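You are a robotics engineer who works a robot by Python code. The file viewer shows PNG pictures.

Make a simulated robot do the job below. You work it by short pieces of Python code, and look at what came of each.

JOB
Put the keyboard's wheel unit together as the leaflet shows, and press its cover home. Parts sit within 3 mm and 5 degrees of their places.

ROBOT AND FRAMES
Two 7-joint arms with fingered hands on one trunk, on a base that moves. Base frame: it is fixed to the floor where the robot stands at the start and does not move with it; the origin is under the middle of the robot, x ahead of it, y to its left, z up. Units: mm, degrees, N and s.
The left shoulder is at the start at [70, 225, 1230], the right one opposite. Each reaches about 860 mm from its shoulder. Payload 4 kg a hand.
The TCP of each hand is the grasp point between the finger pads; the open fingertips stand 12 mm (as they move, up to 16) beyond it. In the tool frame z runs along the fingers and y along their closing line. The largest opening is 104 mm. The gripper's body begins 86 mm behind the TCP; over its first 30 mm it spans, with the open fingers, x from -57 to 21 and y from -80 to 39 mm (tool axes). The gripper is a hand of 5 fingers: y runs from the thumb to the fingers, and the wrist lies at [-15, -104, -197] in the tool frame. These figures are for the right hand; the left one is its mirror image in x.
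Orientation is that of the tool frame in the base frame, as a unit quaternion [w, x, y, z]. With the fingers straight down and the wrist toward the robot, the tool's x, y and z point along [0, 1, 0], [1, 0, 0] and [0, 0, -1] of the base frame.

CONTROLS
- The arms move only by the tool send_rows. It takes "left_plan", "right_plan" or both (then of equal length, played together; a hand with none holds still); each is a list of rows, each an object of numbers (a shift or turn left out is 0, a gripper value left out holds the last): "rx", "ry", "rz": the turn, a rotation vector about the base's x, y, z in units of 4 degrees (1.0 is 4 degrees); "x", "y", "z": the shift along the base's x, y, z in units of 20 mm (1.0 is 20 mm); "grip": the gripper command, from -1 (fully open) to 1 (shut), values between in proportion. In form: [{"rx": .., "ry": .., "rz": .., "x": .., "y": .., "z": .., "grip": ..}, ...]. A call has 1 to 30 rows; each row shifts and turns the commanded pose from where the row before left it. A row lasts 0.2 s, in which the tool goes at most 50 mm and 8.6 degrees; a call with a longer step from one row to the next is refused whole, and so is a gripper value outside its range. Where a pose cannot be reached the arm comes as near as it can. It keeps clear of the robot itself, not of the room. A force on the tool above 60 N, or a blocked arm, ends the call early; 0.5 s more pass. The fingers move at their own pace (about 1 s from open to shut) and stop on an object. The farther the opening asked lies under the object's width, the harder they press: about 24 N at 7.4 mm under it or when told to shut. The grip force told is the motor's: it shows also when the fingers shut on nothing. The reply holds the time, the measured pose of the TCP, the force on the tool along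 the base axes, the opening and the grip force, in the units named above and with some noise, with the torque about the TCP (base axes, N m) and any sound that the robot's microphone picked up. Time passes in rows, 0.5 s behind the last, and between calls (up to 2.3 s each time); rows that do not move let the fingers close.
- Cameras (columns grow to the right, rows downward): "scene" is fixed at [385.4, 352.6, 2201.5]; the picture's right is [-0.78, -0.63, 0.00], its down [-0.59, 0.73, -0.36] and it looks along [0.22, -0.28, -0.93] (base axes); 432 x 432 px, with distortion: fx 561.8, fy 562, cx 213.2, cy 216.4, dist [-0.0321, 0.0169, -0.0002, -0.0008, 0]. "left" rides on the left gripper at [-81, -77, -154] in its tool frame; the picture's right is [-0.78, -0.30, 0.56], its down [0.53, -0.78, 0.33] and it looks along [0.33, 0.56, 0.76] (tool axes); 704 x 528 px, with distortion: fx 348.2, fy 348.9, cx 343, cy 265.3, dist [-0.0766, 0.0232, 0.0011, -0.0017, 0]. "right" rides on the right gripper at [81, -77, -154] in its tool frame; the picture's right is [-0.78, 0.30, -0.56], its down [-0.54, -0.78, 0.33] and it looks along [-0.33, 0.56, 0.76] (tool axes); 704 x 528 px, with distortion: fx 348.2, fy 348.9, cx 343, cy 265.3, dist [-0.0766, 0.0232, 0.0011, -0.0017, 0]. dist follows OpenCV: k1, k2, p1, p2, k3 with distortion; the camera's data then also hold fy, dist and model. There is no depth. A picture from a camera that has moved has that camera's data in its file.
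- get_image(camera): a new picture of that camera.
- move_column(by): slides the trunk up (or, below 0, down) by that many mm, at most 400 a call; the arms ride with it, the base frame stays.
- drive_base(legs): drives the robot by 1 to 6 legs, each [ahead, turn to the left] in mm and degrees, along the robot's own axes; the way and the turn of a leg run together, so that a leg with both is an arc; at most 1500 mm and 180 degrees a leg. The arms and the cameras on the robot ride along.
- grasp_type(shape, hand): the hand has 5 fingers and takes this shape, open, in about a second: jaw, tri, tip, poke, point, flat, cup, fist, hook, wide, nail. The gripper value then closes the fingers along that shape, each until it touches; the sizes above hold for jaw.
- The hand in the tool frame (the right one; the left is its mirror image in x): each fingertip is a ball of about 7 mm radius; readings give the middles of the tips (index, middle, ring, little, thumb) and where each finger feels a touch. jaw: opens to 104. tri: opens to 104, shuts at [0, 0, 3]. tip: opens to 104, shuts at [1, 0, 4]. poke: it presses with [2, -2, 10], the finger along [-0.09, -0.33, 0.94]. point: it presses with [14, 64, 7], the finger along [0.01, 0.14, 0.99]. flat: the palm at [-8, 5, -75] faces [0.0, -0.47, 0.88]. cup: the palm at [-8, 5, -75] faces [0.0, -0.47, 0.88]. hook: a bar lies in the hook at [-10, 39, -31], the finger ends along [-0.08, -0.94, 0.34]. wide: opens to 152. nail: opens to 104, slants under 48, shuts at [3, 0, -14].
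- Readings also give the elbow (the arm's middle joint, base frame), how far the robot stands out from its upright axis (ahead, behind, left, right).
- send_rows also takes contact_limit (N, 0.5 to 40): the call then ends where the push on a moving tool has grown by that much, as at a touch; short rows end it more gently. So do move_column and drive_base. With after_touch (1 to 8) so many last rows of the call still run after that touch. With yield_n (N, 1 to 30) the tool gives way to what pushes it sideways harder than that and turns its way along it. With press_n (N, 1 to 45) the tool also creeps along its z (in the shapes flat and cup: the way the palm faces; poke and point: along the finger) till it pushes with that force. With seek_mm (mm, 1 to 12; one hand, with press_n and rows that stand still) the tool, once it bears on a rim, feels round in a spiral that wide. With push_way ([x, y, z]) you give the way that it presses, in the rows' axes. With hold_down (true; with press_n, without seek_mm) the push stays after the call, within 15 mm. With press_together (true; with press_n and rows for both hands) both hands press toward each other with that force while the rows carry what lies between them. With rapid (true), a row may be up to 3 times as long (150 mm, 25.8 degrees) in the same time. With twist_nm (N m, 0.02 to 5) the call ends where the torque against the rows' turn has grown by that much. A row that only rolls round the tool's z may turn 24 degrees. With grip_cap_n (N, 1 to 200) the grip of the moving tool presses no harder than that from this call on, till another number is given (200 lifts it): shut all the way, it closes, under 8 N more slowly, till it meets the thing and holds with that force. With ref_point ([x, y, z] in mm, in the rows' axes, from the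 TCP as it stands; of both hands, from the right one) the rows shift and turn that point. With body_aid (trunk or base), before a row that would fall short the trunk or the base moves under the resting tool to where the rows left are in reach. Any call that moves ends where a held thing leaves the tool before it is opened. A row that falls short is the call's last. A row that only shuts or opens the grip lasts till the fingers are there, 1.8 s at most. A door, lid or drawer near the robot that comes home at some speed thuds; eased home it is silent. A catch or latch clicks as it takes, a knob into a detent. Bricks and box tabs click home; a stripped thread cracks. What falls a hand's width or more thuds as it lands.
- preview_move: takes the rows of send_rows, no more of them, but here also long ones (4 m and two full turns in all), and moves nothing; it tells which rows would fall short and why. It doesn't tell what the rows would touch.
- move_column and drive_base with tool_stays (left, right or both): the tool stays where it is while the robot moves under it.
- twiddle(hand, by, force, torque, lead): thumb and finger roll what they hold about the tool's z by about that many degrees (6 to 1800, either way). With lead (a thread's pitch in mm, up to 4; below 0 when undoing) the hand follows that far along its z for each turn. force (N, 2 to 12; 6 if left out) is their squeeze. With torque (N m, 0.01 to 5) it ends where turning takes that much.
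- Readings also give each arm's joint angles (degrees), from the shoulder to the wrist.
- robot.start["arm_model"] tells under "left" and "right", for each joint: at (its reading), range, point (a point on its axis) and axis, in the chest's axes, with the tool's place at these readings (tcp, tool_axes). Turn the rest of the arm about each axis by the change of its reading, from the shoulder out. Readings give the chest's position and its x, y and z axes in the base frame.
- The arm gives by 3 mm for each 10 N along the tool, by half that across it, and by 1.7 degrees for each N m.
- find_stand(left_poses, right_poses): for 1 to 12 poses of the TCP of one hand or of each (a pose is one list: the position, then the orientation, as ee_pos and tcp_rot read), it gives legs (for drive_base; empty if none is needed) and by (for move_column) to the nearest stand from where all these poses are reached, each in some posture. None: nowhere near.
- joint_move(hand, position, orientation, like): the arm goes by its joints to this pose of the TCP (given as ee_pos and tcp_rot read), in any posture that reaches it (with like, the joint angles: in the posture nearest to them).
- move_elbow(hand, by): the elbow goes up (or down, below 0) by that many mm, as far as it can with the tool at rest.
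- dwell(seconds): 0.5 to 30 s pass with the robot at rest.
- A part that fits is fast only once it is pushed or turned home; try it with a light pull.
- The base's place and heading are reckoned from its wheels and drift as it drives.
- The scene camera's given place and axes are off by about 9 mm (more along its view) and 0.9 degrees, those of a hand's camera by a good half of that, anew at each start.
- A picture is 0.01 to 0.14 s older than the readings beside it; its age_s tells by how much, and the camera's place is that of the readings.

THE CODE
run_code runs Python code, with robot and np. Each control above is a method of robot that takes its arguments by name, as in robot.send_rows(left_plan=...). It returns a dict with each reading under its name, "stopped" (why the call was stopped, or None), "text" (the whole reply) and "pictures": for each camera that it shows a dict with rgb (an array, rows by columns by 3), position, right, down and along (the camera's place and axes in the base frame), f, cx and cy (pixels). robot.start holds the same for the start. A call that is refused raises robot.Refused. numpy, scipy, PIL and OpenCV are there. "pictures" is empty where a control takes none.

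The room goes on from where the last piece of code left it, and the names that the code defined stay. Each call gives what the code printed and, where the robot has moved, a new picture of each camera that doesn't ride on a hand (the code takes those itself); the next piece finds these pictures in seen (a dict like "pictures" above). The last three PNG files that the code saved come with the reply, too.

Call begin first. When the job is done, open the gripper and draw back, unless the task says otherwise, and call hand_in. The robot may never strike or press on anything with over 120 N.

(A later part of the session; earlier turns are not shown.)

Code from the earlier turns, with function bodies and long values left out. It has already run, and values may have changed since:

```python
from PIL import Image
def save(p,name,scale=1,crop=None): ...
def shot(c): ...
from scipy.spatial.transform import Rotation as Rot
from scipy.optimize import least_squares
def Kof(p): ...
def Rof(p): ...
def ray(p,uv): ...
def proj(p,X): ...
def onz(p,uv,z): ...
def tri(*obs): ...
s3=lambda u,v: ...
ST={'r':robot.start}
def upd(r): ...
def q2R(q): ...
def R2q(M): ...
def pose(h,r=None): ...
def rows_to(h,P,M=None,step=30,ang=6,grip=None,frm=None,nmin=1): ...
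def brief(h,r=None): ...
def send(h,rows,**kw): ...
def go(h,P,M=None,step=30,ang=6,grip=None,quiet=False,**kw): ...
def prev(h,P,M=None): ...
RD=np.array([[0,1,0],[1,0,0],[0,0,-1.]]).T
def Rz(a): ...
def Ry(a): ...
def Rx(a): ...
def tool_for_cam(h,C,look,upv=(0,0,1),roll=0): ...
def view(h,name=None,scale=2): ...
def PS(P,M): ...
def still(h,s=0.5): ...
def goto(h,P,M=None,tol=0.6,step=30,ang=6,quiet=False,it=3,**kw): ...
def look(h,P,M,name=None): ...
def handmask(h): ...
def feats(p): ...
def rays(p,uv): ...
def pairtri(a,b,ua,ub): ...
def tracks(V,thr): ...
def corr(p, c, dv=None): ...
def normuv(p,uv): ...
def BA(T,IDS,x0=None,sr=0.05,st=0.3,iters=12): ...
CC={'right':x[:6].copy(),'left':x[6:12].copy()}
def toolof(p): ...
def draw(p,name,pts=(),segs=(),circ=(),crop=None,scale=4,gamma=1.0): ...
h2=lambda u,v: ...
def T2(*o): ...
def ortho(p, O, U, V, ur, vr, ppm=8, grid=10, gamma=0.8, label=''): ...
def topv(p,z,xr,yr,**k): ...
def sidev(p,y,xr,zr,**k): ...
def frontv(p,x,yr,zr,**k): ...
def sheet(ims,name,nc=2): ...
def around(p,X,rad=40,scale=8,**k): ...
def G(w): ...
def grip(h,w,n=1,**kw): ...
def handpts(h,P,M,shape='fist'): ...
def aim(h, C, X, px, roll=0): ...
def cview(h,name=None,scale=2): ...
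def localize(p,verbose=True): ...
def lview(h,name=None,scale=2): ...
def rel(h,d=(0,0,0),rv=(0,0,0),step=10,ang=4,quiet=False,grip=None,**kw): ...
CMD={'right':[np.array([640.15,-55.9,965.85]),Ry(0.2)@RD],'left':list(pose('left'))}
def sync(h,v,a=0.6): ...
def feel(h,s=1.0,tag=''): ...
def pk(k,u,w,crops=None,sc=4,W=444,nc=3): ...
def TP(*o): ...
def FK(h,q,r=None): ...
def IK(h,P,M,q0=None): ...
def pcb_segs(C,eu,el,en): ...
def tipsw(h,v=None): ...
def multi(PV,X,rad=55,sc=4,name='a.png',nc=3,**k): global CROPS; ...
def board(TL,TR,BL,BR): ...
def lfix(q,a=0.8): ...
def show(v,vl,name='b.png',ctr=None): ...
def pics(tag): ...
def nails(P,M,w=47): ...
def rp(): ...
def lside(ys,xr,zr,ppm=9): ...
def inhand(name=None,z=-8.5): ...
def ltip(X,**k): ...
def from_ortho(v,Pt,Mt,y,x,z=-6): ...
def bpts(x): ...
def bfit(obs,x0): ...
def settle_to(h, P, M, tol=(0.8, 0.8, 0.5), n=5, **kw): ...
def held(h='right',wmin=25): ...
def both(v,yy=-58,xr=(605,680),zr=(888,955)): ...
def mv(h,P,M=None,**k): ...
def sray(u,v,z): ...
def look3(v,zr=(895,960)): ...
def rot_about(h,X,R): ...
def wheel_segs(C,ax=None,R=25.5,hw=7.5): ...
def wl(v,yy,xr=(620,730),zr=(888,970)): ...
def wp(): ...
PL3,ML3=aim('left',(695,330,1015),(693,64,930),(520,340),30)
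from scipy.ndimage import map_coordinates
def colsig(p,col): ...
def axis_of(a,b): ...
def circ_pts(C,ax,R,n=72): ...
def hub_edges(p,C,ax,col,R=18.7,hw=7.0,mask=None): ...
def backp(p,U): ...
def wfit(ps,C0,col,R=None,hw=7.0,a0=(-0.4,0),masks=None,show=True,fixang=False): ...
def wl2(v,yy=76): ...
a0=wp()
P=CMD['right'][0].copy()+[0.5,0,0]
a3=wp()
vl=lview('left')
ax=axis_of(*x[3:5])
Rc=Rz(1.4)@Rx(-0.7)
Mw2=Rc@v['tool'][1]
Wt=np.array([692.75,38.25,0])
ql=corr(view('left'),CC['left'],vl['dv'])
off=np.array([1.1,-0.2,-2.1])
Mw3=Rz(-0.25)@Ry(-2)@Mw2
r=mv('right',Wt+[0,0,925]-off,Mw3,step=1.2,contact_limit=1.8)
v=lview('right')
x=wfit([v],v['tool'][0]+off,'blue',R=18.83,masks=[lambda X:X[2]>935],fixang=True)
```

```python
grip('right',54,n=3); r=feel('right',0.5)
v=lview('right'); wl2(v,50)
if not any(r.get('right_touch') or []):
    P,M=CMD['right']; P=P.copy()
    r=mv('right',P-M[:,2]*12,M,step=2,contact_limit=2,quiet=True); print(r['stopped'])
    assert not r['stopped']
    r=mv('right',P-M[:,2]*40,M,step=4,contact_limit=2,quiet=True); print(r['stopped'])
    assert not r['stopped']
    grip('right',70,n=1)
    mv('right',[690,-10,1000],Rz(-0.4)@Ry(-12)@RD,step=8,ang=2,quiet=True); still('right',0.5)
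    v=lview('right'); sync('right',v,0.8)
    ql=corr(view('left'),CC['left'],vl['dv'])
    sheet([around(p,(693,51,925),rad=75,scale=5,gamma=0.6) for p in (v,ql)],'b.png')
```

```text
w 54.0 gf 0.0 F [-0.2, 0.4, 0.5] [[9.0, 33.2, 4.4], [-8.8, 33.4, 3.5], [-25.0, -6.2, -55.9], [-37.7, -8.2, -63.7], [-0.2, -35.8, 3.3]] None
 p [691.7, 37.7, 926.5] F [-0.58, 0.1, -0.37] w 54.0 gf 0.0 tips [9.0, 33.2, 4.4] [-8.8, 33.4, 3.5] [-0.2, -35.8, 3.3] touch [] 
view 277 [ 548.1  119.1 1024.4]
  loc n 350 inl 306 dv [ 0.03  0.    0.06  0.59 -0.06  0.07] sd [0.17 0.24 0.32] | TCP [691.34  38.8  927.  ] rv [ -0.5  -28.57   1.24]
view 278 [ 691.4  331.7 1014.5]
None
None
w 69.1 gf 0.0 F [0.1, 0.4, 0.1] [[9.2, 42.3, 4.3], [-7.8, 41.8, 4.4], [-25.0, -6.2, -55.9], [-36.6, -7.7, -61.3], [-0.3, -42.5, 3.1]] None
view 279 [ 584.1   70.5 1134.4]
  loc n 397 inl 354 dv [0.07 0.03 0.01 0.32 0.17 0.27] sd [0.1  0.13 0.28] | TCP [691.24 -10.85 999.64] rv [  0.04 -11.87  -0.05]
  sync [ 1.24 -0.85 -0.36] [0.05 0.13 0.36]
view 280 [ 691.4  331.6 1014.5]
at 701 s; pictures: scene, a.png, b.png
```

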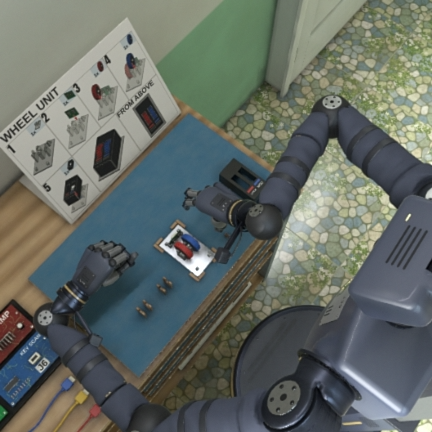

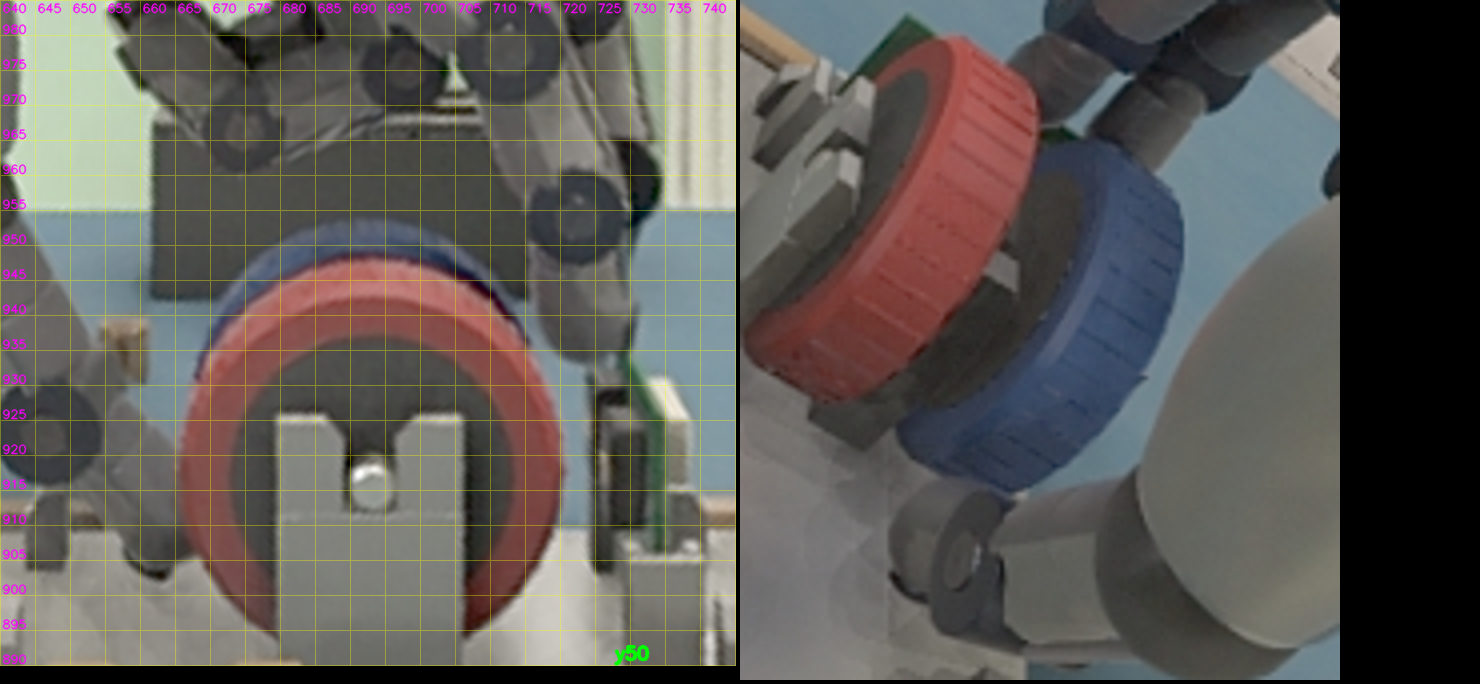

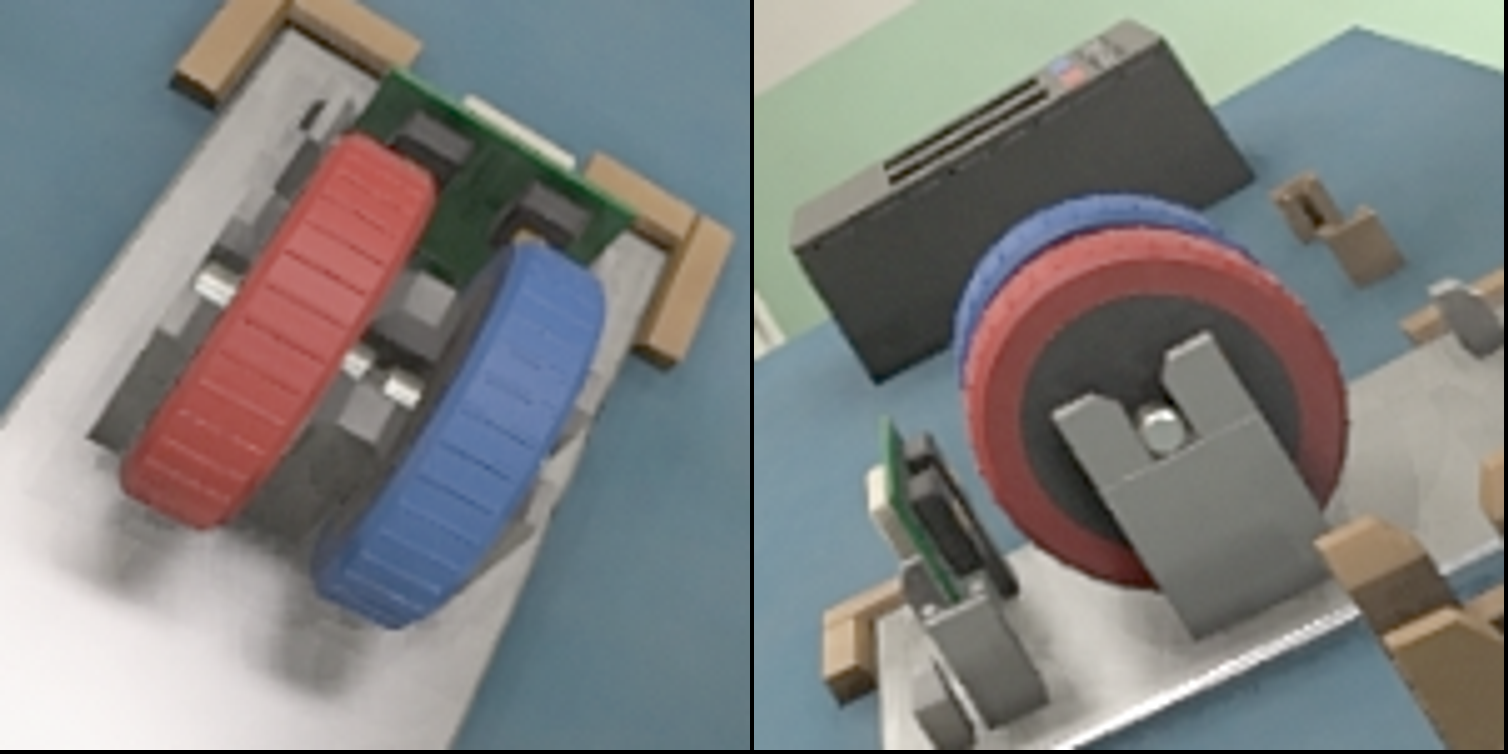

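```python
Mc=Rz(-0.4)@Rx(1)@Rz(90)@RD
mv('right',[692,-100,1005],step=15,quiet=True)
r=prev('right',np.array([695,-170,1000.]),Mc)
mv('right',[695,-170,1000],Mc,step=10,ang=5)
grip('right',76,n=1)
mv('right',[695,-170,965],Mc,step=8,quiet=True); still('right',0.5)
print(ST['r']['right_elbow'],ST['r']['right_joint angles'])
v=lview('right','r0.png',scale=2)
sheet([topv(v,935,(625,765),(-215,-125),ppm=6,grid=10,gamma=0.5)],'a.png',nc=1)
```

```text
every row is in reach
right fingertips at the last pose, as now bent (base frame): [[685.0, -126.0, 997.0], [702.0, -127.0, 997.0], [718.0, -177.0, 1057.0], [730.0, -178.0, 1063.0], [693.0, -210.0, 997.0]]
right t 706.9 pos [ 694.7 -170.5  999.4] rv [ 0.45 -0.99 89.54] F [0.1, 0.8, -0.5] T [-0.01, -0.04, 0.0] w 69.2 gf 0.0 stop None
w 76.8 gf 0.0 F [0.1, 0.5, -0.1] [[9.0, 45.8, 4.0], [-7.8, 45.4, 4.2], [-25.0, -6.2, -55.9], [-36.6, -7.7, -61.3], [0.5, -45.8, 2.8]] None
[485.8, -489.8, 1178.1] [74.2, 57.0, -82.1, 104.0, 108.7, -60.1, -51.0]
view 281 [ 613.1 -246.8 1115.9]
  loc n 177 inl 155 dv [ 0.01  0.02  0.05  0.39 -0.81  1.  ] sd [0.31 0.13 0.18] | TCP [ 696.46 -169.03  964.48] rv [ 0.51 -0.94 89.49]
at 709 s; pictures: scene, r0.png, a.png
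```

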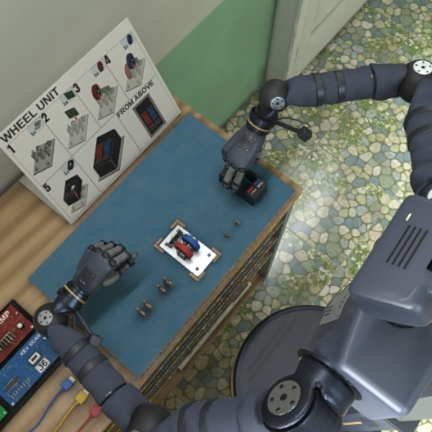

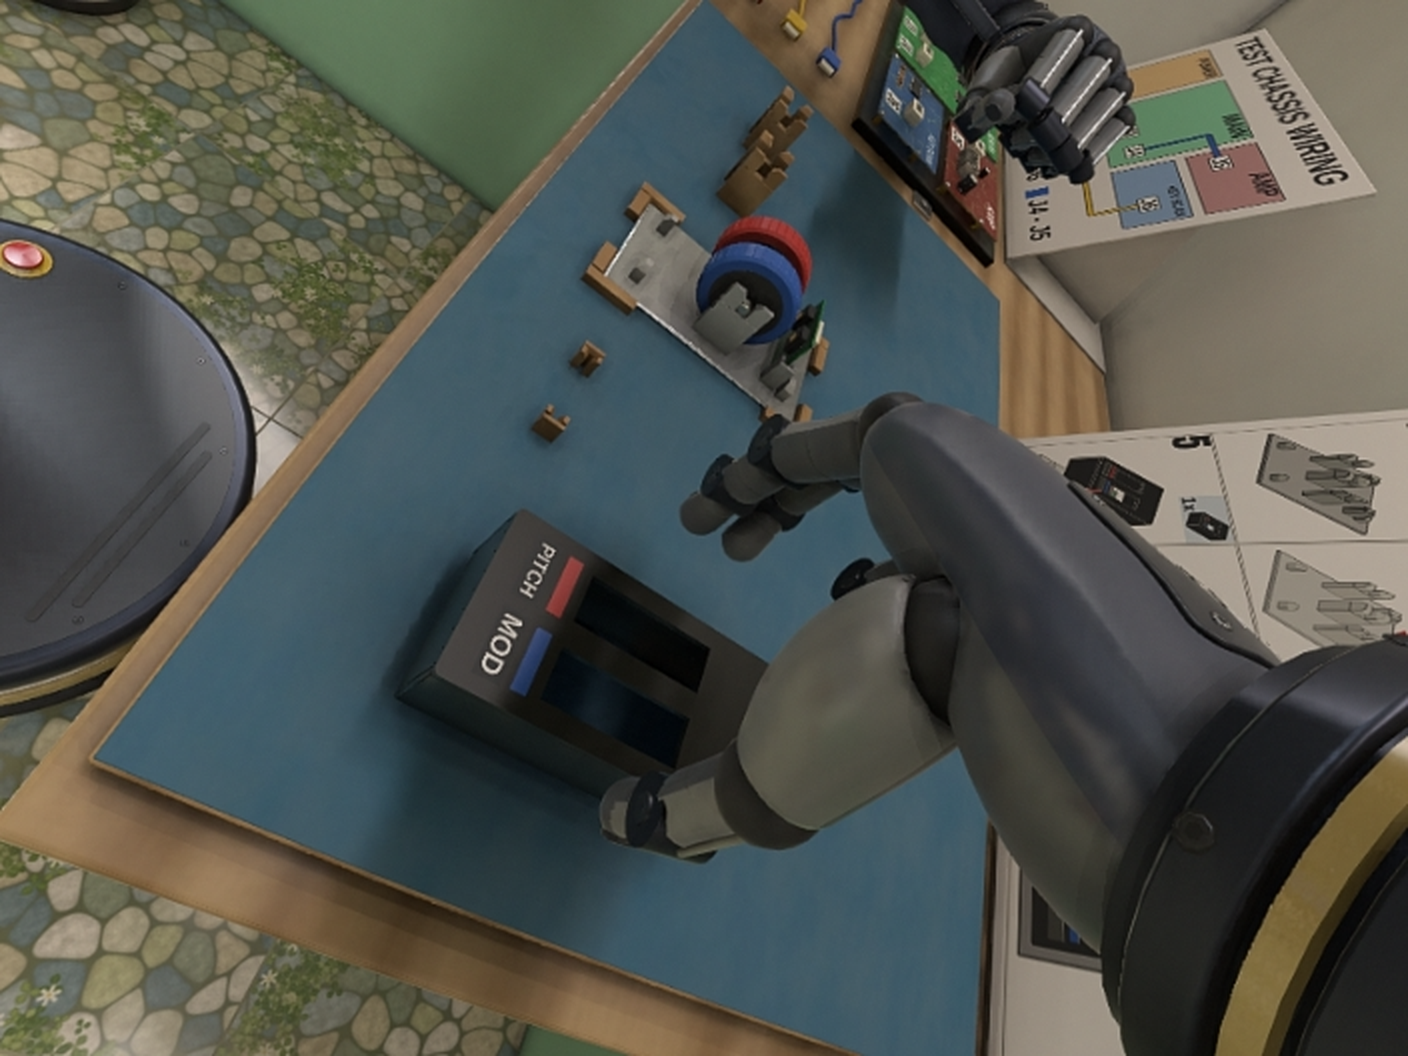

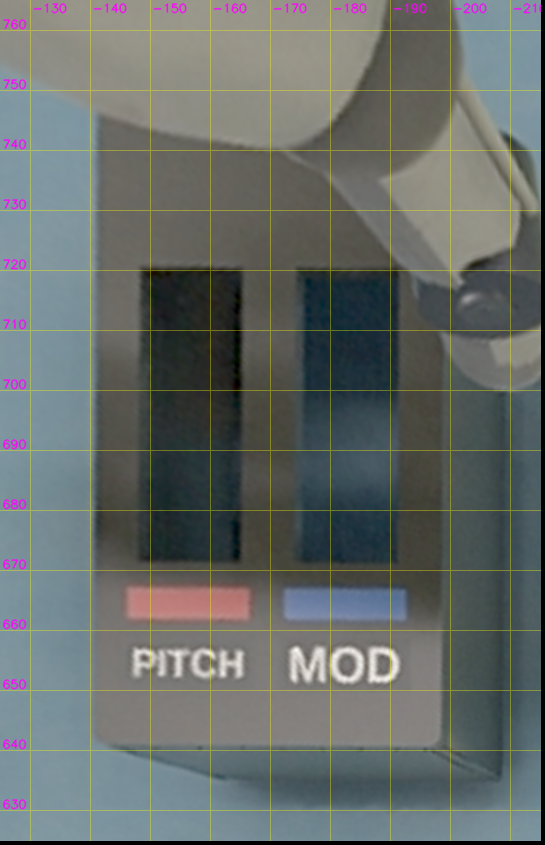

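```python
sync('right',v,0.8)
Mc=Rz(-0.25)@Rx(1)@Rz(90)@RD
Pc=np.array([695.7,-169.2,924.0])
r=mv('right',Pc,Mc,step=4,contact_limit=2.5,quiet=True); print(r['stopped'])
grip('right',66,n=2)
v=settle_to('right',Pc,Mc,tol=(0.8,0.5,0.8),n=4)
grip('right',0,n=1,grip_cap_n=12)
feel('right',1.0)
vc0=v=lview('right','r0.png',scale=2)
sheet([topv(v,935,(625,730),(-215,-125),ppm=7,grid=5,gamma=0.5)],'a.png',nc=1)
```

```text
sync [ 1.46  0.97 -0.52] [-0.07 -0.27 -0.11]
None
w 66.9 gf 0.1 F [-0.4, 0.3, 0.0] [[8.6, 40.2, 3.9], [-8.9, 40.4, 4.1], [-25.1, -6.4, -55.2], [-36.3, -7.6, -62.2], [0.2, -40.7, 3.0]] None
view 282 [ 613.4 -249.6 1078.3]
   err tool [ 0.47 -1.25 -1.14]
  sync [-0.48 -1.26  1.12] [0.14 0.   0.03]
view 283 [ 613.3 -247.4 1075.1]
   err tool [0.22 0.17 0.24]
w 52.8 gf 11.8 F [-0.5, -0.2, -0.7] [[9.8, 33.4, 4.1], [-7.9, 33.5, 4.0], [-25.4, -7.0, -56.5], [-35.7, -8.5, -64.2], [0.2, -36.8, 3.0]] None
 p [695.8, -169.9, 922.3] F [0.16, 0.18, -0.15] w 51.7 gf 12.0 tips [8.8, 31.8, 3.5] [-8.7, 32.2, 4.0] [0.2, -36.8, 3.0] touch [[9.5, 27.8, 4.8], [-9.3, 27.1, 4.2], [0.4, -30.6, 2.5]] 
view 284 [ 613.3 -247.4 1075. ]
  loc n 139 inl 109 dv [-0.04 -0.11  0.01  0.43 -1.29  1.05] sd [0.38 0.18 0.24] | TCP [ 695.58 -169.08  923.57] rv [ 0.91 -0.91 89.77]
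at 717 s; pictures: scene, r0.png, a.png
```

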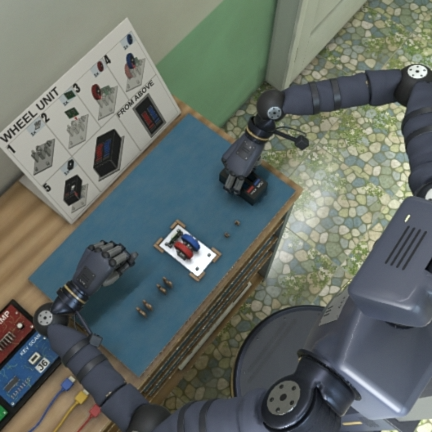

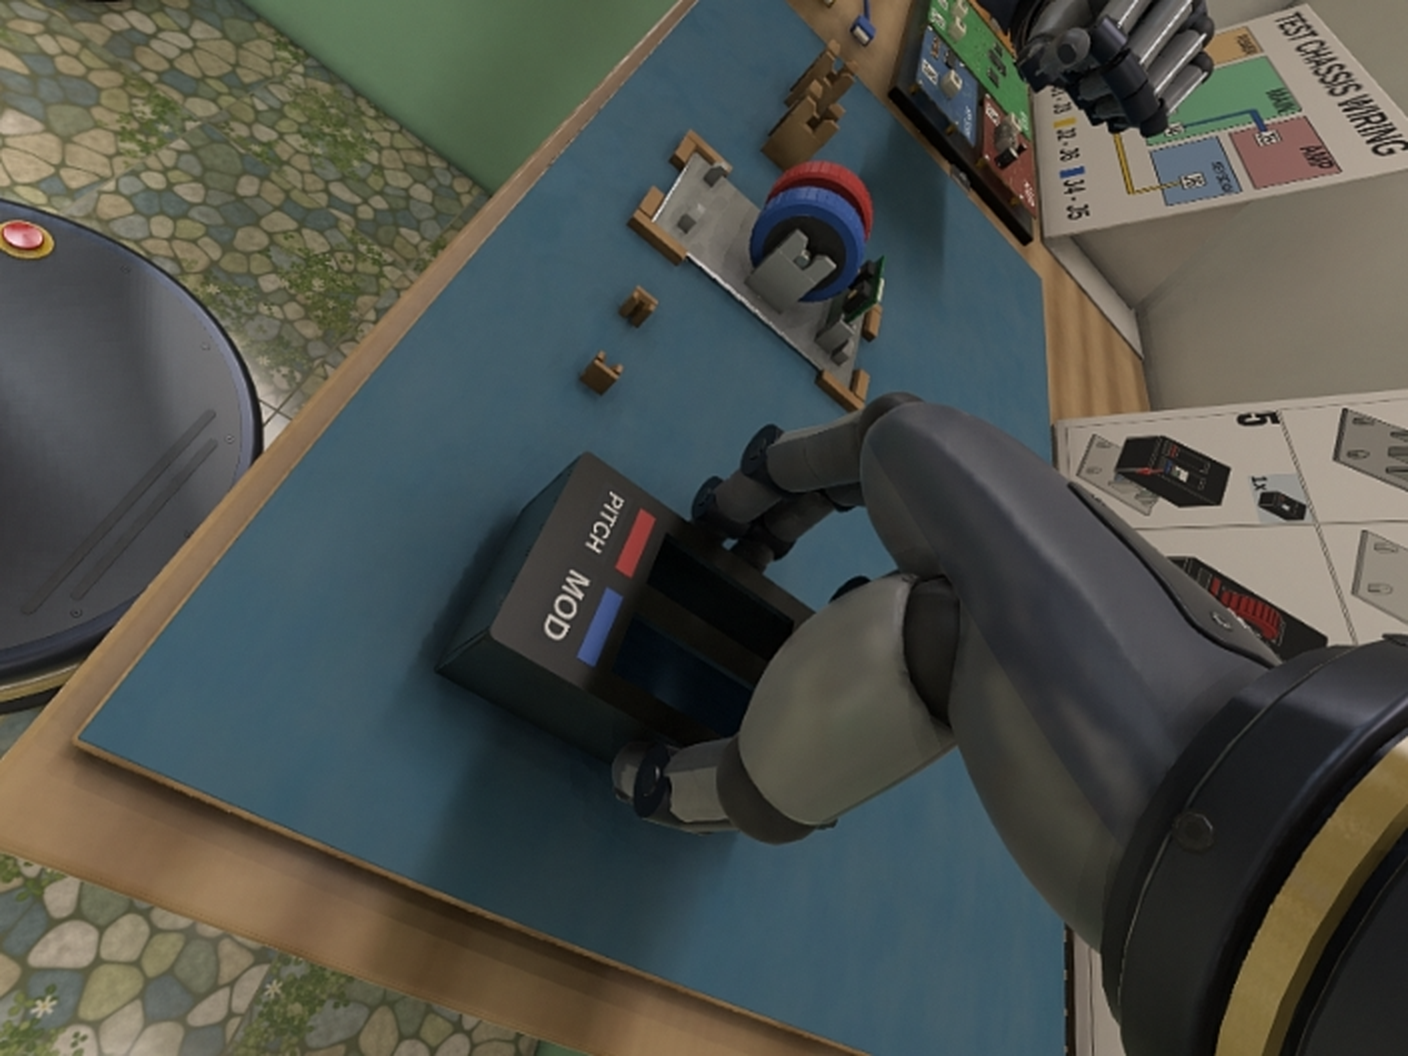

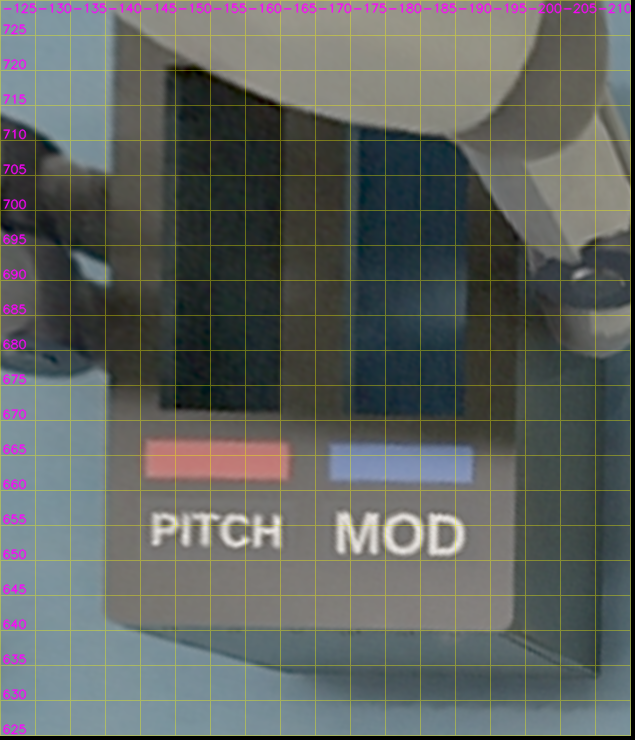

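```python
from scipy.ndimage import gaussian_filter
def Rof3(a): return Rz(a[2])@Ry(a[1])@Rx(a[0])
L,W,H=55.,29.,42.
def S(a,b): return (np.array(a,float),np.array(b,float))
lab=[]
for s in (1,-1):
    lab+=[S((-33.9,s*4.5,H),(-33.9,s*22,H)),S((-28.6,s*4.5,H),(-28.6,s*22,H)),S((-33,s*2.9,H),(-29.5,s*2.9,H)),S((-33,s*23.3,H),(-29.5,s*23.3,H))]
SR=lab+[S((-L,-26,H),(-L,24,H)),S((-52,W,H),(-25,W,H)),S((8,W,H),(28,W,H)),S((-52,-W,H),(-30,-W,H)),S((-L,-25,0),(-L,24,0)),S((-52,-W,0),(-5,-W,0)),S((-L,W-0.3,4),(-L,W-0.3,38))]
SL=[S((-52,W,0),(52,W,0)),S((-L,W-0.5,3),(-L,W-0.5,39)),S((L,W-0.5,3),(L,W-0.5,39)),S((-52,W,H),(-24,W,H)),S((22,W,H),(52,W,H))]
def edge_obs(p,segs,x,rng=3.0,gam=0.5,thr=1.2):
    im=gaussian_filter(255*(p['rgb']/255.)**gam,(0.5,0.5,0)); R=Rof3(x[3:6]); t=np.arange(-rng,rng+.01,0.1); out=[]
    for k,(a,b) in enumerate(segs):
        n=max(3,int(np.linalg.norm(b-a)/1.5)); Xs=a+np.linspace(0,1,n)[:,None]*(b-a); U=proj(p,Xs@R.T+x[:3]); d=np.gradient(U,axis=0); N=np.c_[d[:,1],-d[:,0]]; N/=np.linalg.norm(N,axis=1)[:,None]
        for X,u,nn in zip(Xs,U,N):
            if not(4<u[0]<700 and 4<u[1]<524): continue
            s=np.array([map_coordinates(im[...,c],[u[1]+t*nn[1],u[0]+t*nn[0]],order=3,prefilter=False) for c in range(3)]); g=np.linalg.norm(np.gradient(s,axis=1),axis=0)*10; j=np.argmax(g)
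            if 1<j<len(t)-2 and g[j]>thr*3: out.append((k,X,u+t[j]*nn,nn,g[j]))
    return out
def efit(ps,SS,x0,prior=(5,5,5,5,5,5),rngs=(3,2,1.5),verbose=True):
    x=np.array(x0,float)
    for rng in rngs:
        O=[edge_obs(p,s,x,rng) for p,s in zip(ps,SS)]
        A=[(np.array([o[1] for o in Ob]),np.array([o[2] for o in Ob]),np.array([o[3] for o in Ob])) for Ob in O]
        def f(x):
            R=Rof3(x[3:6]); return np.r_[np.concatenate([((proj(p,X@R.T+x[:3])-U)*N).sum(1) for p,(X,U,N) in zip(ps,A)])/0.3,(x-x0)/prior]
        s=least_squares(f,x,loss='cauchy'); x=s.x
    if verbose:
        print('fit',x,'sd',np.sqrt(np.diag(np.linalg.inv(s.jac.T@s.jac))))
        i=0
        for Ob in O:
            r=s.fun[i:i+len(Ob)]*0.3; i+=len(Ob); ks=np.array([o[0] for o in Ob]); print('   ',' '.join('%d:%.2f(%d)'%(k,np.median(r[ks==k]),(ks==k).sum()) for k in np.unique(ks)))
    return x
def csegs(x,SS=None):
    R=Rof3(x[3:6])
    if SS is None:
        c=[(-L,-W),(L,-W),(L,W),(-L,W),(-L,-W)]
        return [np.array([(a,b,z) for a,b in c])@R.T+x[:3] for z in (0,H)]+[np.array([(a,b,0),(a,b,H)])@R.T+x[:3] for a,b in c[:4]]
    return [np.array(s)@R.T+x[:3] for s in SS]
xc0=efit([vc0],[SR],[695.4,-169.9,893,0,0,-1.0],prior=(5,5,0.02,0.01,0.01,5))
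xc1=efit([vc0],[SR],xc0)
draw(vc0,'a.png',segs=csegs(xc0,SR),crop=(205,215,415,400),scale=5,gamma=0.5)
P=CMD['right'][0].copy()
mv('right',P+[0,0,10],step=2,quiet=True); feel('right',0.7,'up')
v=lview('right')
def carry(x,v0,v1):
    (P0,M0),(P1,M1)=v0['tool'],v1['tool']; R=M1@M0.T; e=Rot.from_matrix(R@Rof3(x[3:6])).as_euler('xyz',degrees=True); return np.r_[P1+R@(x[:3]-P0),e]
xp=carry(xc0,vc0,v); print('pred',xp)
xc=efit([v],[SR],xp)
```

```text
fit [ 695.24 -170.08  893.51    0.      0.     -1.03] sd [0.04 0.07 0.11 0.01 0.01 0.05]
    0:0.00(11) 1:-0.20(11) 2:-0.30(3) 3:-0.10(3) 4:-0.02(11) 5:0.19(11) 6:-0.00(3) 7:-0.41(3) 8:0.06(32) 9:-0.09(18) 10:-0.02(13) 11:0.60(14) 12:-0.29(8) 13:-0.01(31) 14:0.20(22)
fit [ 695.2  -170.04  893.61    0.35    0.02   -1.01] sd [0.07 0.08 0.11 0.07 0.08 0.06]
    0:0.00(11) 1:-0.19(11) 2:-0.59(3) 3:-0.18(3) 4:-0.10(11) 5:0.19(11) 6:-0.30(3) 7:-0.90(3) 8:0.10(32) 9:-0.07(18) 10:-0.04(13) 11:0.10(14) 12:-0.26(8) 13:0.00(31) 14:0.17(22)
up p [696.0, -170.5, 932.5] F [0.09, 0.2, -0.46] w 51.4 gf 11.8 tips [8.8, 31.8, 3.5] [-8.7, 32.2, 4.0] [-0.4, -35.6, 2.7] touch [[8.8, 27.2, 3.7], [-8.8, 27.2, 4.0], [-0.7, -30.4, 2.4]] 
view 285 [ 613.1 -249.  1084.3]
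  loc n 135 inl 109 dv [-0.02 -0.08 -0.04  0.78  0.07  0.57] sd [0.33 0.16 0.22] | TCP [ 695.82 -169.38  932.4 ] rv [ 0.89 -0.92 89.75]
pred [ 695.48 -170.39  902.34   -0.01   -0.02   -1.06]
fit [ 696.04 -170.29  902.51    0.11   -0.35   -0.34] sd [0.06 0.07 0.11 0.07 0.07 0.05]
    0:-0.00(11) 1:-0.20(11) 2:-0.61(3) 3:-0.20(3) 4:-0.10(11) 5:0.20(11) 6:-0.41(3) 7:-0.92(3) 8:-0.00(32) 9:-0.10(18) 10:0.09(13) 11:0.08(14) 12:0.17(18) 13:-0.01(31) 14:0.11(22)
at 719 s; pictures: scene, a.png
```

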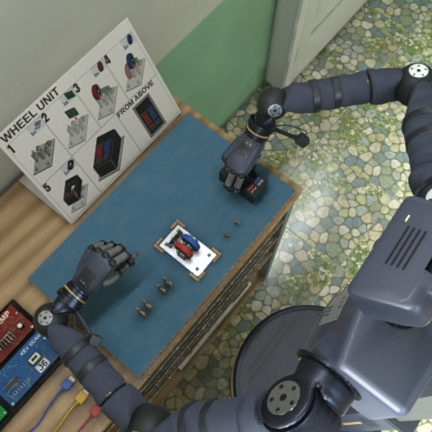

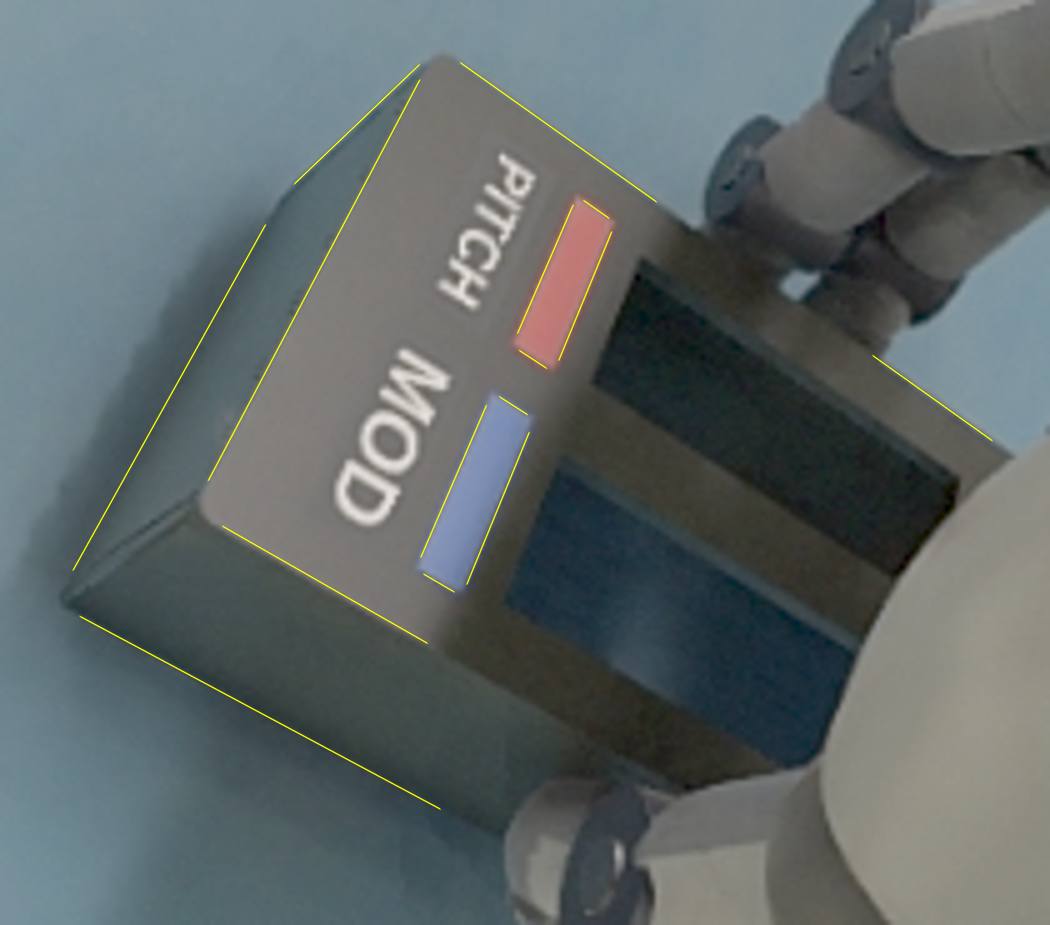

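```python
sync('right',v,0.7)
P=CMD['right'][0].copy()
prev('right',np.array([692.5,52,988.]),Mc)
mv('right',[P[0],P[1],990],step=8,quiet=True)
mv('right',[692.5,52,990],step=15,quiet=True); feel('right',0.7,'over')
v0=v; v=lview('right','r0.png',scale=2)
vl=lview('left')
xp=carry(xc,v0,v); print('pred',xp)
xc=efit([v],[SR],xp)
xc2=efit([v,vl],[SR,SL],xc)
sheet([draw(v,None,segs=csegs(xc,SR),crop=(205,215,415,430),scale=4,gamma=0.5),around(vl,xc[:3]+[0,29,0],rad=110,scale=4,segs=csegs(xc,SL),gamma=0.5)],'a.png')
```

```text
sync [ 0.12 -0.18 -1.6 ] [ 0.15 -0.02  0.  ]
every row is in reach
right fingertips at the last pose, as now bent (base frame): [[684.0, 85.0, 985.0], [702.0, 85.0, 985.0], [718.0, 47.0, 1053.0], [730.0, 47.0, 1058.0], [694.0, 17.0, 985.0]]
right t 724.2 pos [694.5  54.4 992.1] rv [ 0.9  -0.9  89.65] F [-0.2, 0.0, -0.4] T [-0.01, 0.02, 0.03] w 51.2 gf 11.8 stop None
    right_touch: [[9.1, 27.1, 4.3], [-9.0, 26.7, 3.7], -, -, [-0.8, -31.3, 2.9]]
  OFF by 3.764306044943754
over p [694.3, 54.5, 992.1] F [-0.48, 0.09, -0.72] w 51.2 gf 12.0 tips [8.8, 31.8, 3.5] [-8.7, 32.2, 4.0] [-0.4, -35.6, 2.7] touch [[9.4, 27.2, 3.9], [-9.5, 27.5, 4.0], [-0.7, -30.8, 2.8]] 
view 286 [ 612.6  -26.1 1143.5]
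  loc n 121 inl 114 dv [-0.01  0.06 -0.03  0.69  0.06 -0.03] sd [0.18 0.17 0.2 ] | TCP [695.11  53.58 990.97] rv [ 0.9 -0.9 89.8]
view 287 [ 691.5  331.6 1014.5]
  loc n 76 inl 52 dv [ 0.01 -0.07 -0.03  0.25 -0.4   1.36] sd [0.48 0.3  0.38] | TCP [ 762.1   154.4  1005.49] rv [-49.18 -45.53 -83.32]
pred [695.33  52.67 961.08   0.11  -0.34  -0.28]
fit [695.39  52.54 961.16  -0.07  -0.31  -0.15] sd [0.04 0.1  0.13 0.09 0.05 0.06]
    0:0.00(11) 1:-0.20(11) 2:-0.51(3) 3:-0.31(3) 4:-0.10(11) 5:0.29(11) 6:-0.41(3) 7:-0.80(3) 8:0.08(32) 9:-0.11(15) 10:-0.01(12) 11:0.10(14) 12:-0.00(31) 13:0.04(28) 14:0.09(22)
fit [695.51  52.73 960.64  -0.41  -0.29  -0.16] sd [0.03 0.09 0.06 0.14 0.04 0.06]
    0:0.10(11) 1:-0.10(11) 2:-0.35(3) 3:-0.32(3) 4:-0.20(11) 5:0.09(11) 6:-0.05(3) 7:-0.27(3) 8:-0.01(32) 9:-0.22(15) 10:-0.11(13) 11:0.72(14) 12:-0.10(31) 13:0.11(29) 14:0.00(22)
    0:-0.10(69) 1:-0.50(24) 2:0.80(24) 3:0.59(18) 4:0.50(20)
at 725 s; pictures: scene, r0.png, a.png
```

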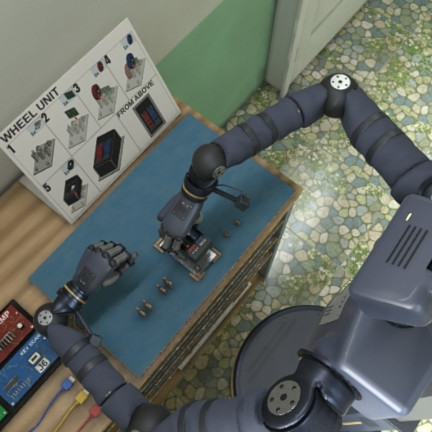

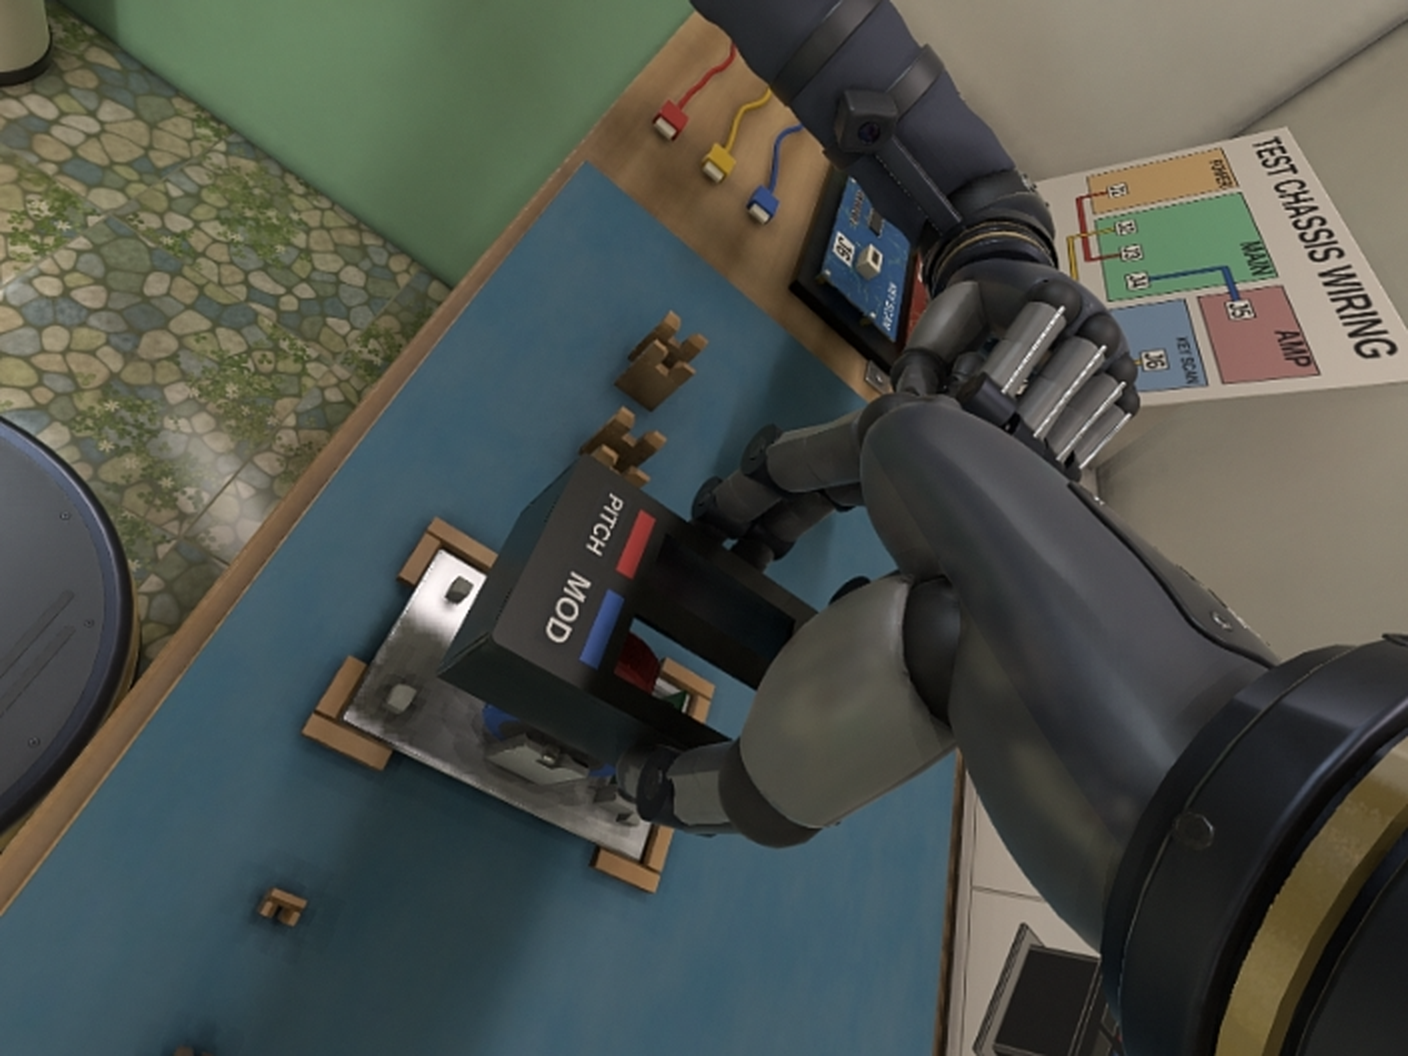

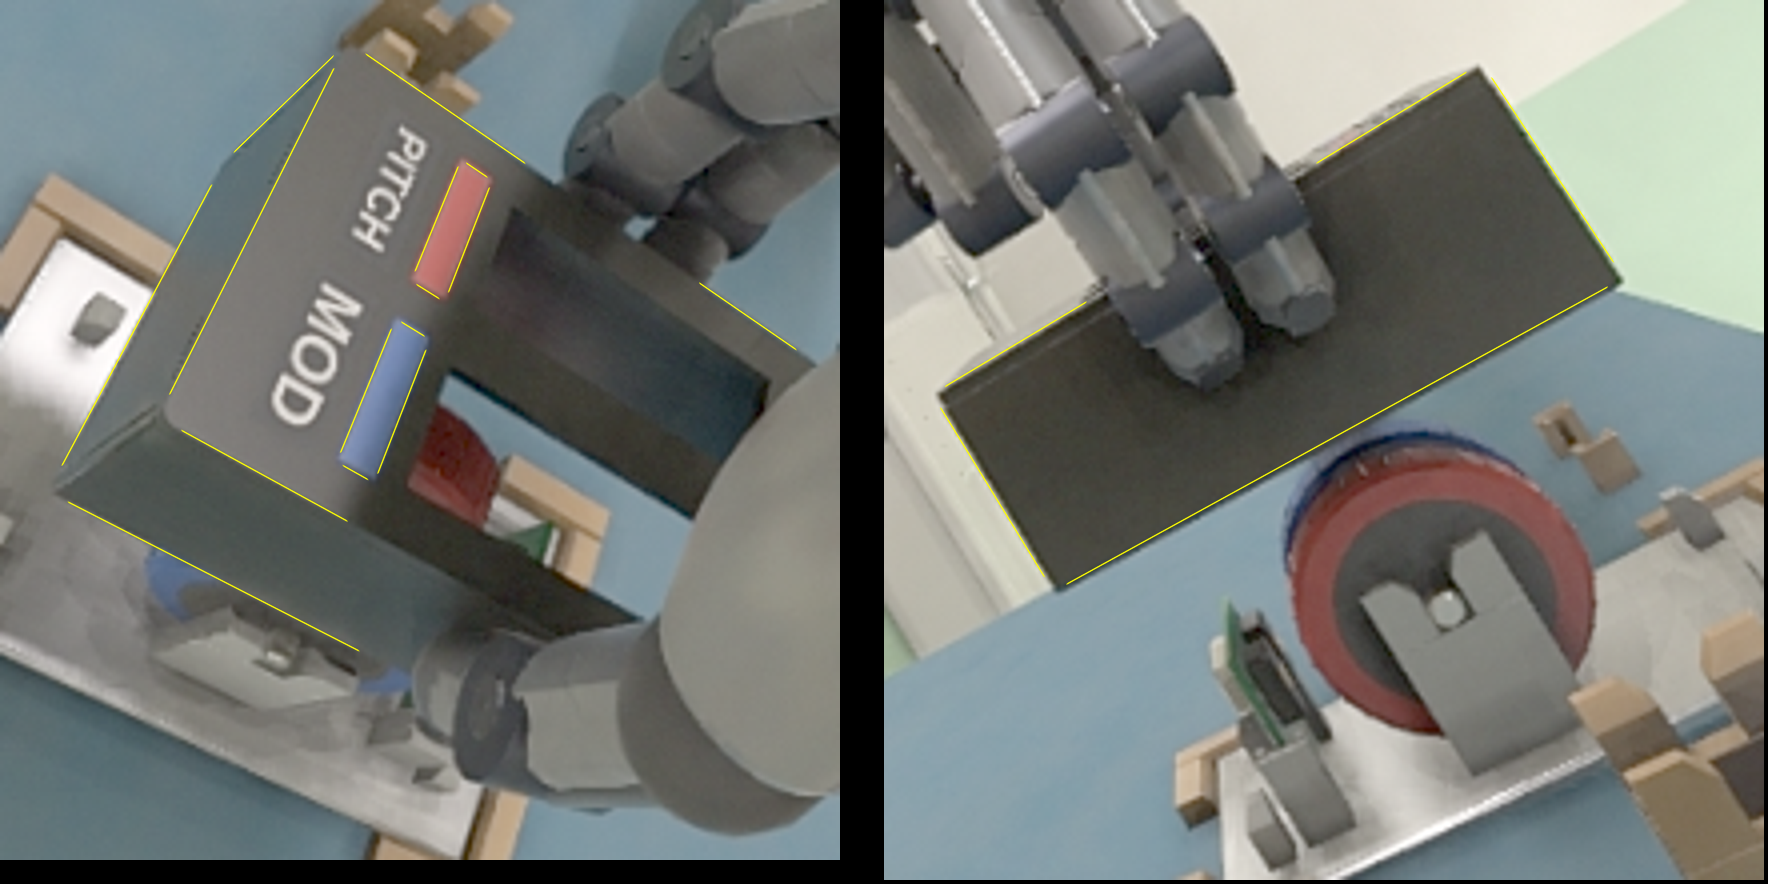

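```python
sheet([topv(v,896,(620,765),(5,100),ppm=7,grid=5,gamma=0.55)]+[sidev(vl,86.8,(620,765),(885,975),ppm=7,grid=5,gamma=0.55)],'a.png')
```

```text
at 725 s; pictures: none, as the robot has not moved
```

```python
Image.fromarray(topv(v,896,(620,765),(5,100),ppm=7,grid=5,gamma=0.55)).save('p1.png')
Image.fromarray(sidev(vl,86.8,(620,765),(885,975),ppm=7,grid=5,gamma=0.55)).save('p2.png')
```

```text
at 725 s; pictures: p1.png, p2.png
```

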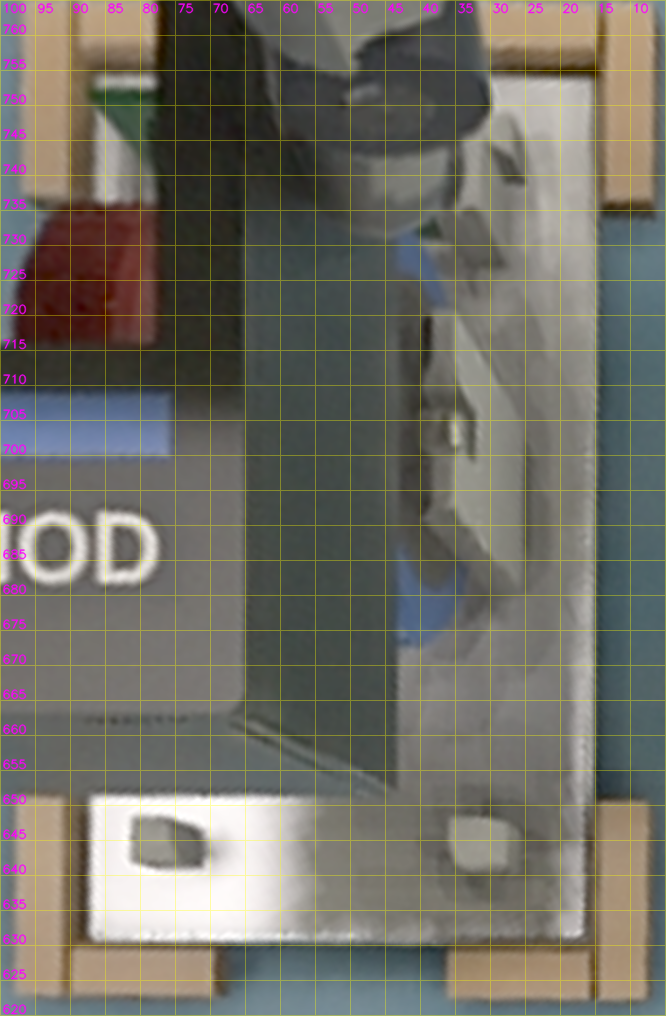

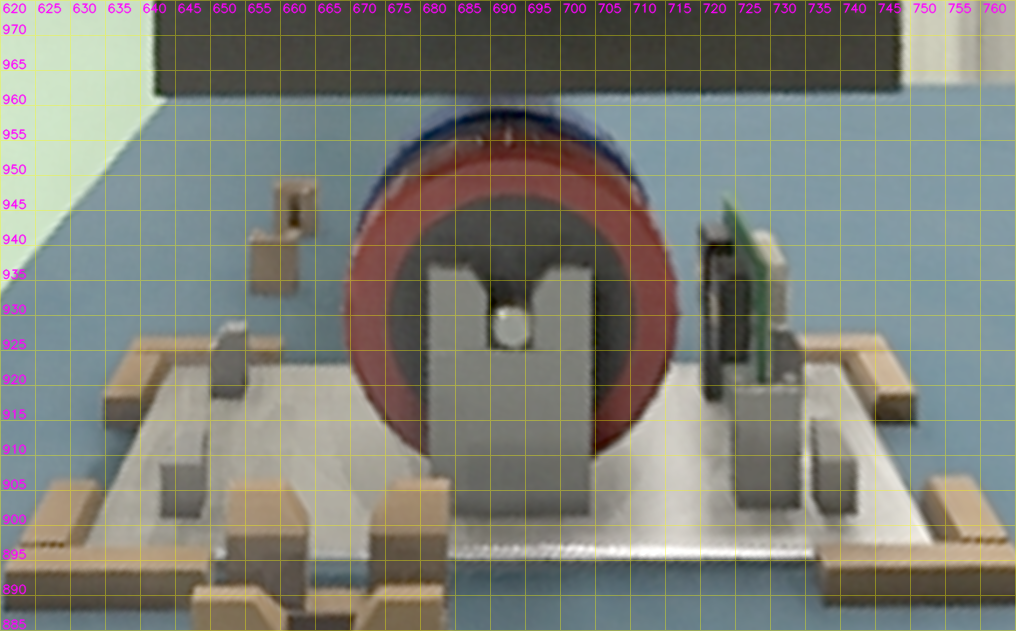

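```python
CT=np.array([692.7,51.35,0,0,0,-0.42])
def cmeas(left=False):
    global v,xc
    v0=v; v=localize(view('right'),False); xp=carry(xc,v0,v); xc=efit([v],[SR],xp,prior=(.5,.5,.5,.4,.4,.5),verbose=False); print('cover',xc,'| pred diff',xc-xp); return xc
def cgo(z,a=0.7,ang=True,**k):
    # move so that the measured cover pose xc goes to the target at height z
    sync('right',v,a)
    P,M=v['tool']; R=Rof3(CT[3:6])@Rof3(xc[3:6]).T if ang else np.eye(3)
    return mv('right',np.r_[CT[:2],z]+R@(P-xc[:3]),R@M,quiet=True,**k)
xc=np.r_[xc[:3],-0.2,xc[4:]]
r=cgo(955,a=0.9,step=2,ang=True); still('right',0.5); cmeas()
r=cgo(938,step=2,contact_limit=2); print(r['stopped']); feel('right',0.5); cmeas()
def cl(n='q'):
    global NPIC; NPIC=globals().get('NPIC',0)+1
    sheet([draw(v,None,crop=(195,215,415,430),scale=4,gamma=0.5)]+lside((80,),(625,760),(888,990),ppm=7),'%s%d.png'%(n,NPIC))
cl()
```

```text
sync [2.61 1.58 0.97] [0.04 0.01 0.06]
view 288 [ 610.4  -27.3 1135.6]
cover [691.66  50.71 954.2    0.4    0.06  -1.07] | pred diff [-0.26  0.15 -0.13  0.36  0.12 -0.65]
  sync [-0.81 -0.8  -0.67] [ 0.04 -0.05 -0.01]
None
 p [692.5, 53.2, 968.1] F [-0.28, 0.26, -1.02] w 50.8 gf 12.4 tips [7.5, 32.6, 3.8] [-8.7, 32.2, 4.0] [0.2, -36.0, 2.7] touch [[8.0, 27.0, 3.7], [-9.5, 27.5, 3.1], [-0.3, -31.0, 3.1]] 
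view 289 [ 611.2  -23.1 1122.4]
cover [691.52  52.61 938.16  -0.54   1.56  -0.37] | pred diff [-0.73 -0.09 -0.25 -0.18  1.47  0.24]
view 290 [ 691.5  331.7 1014.4]
at 730 s; pictures: scene, q1.png
```

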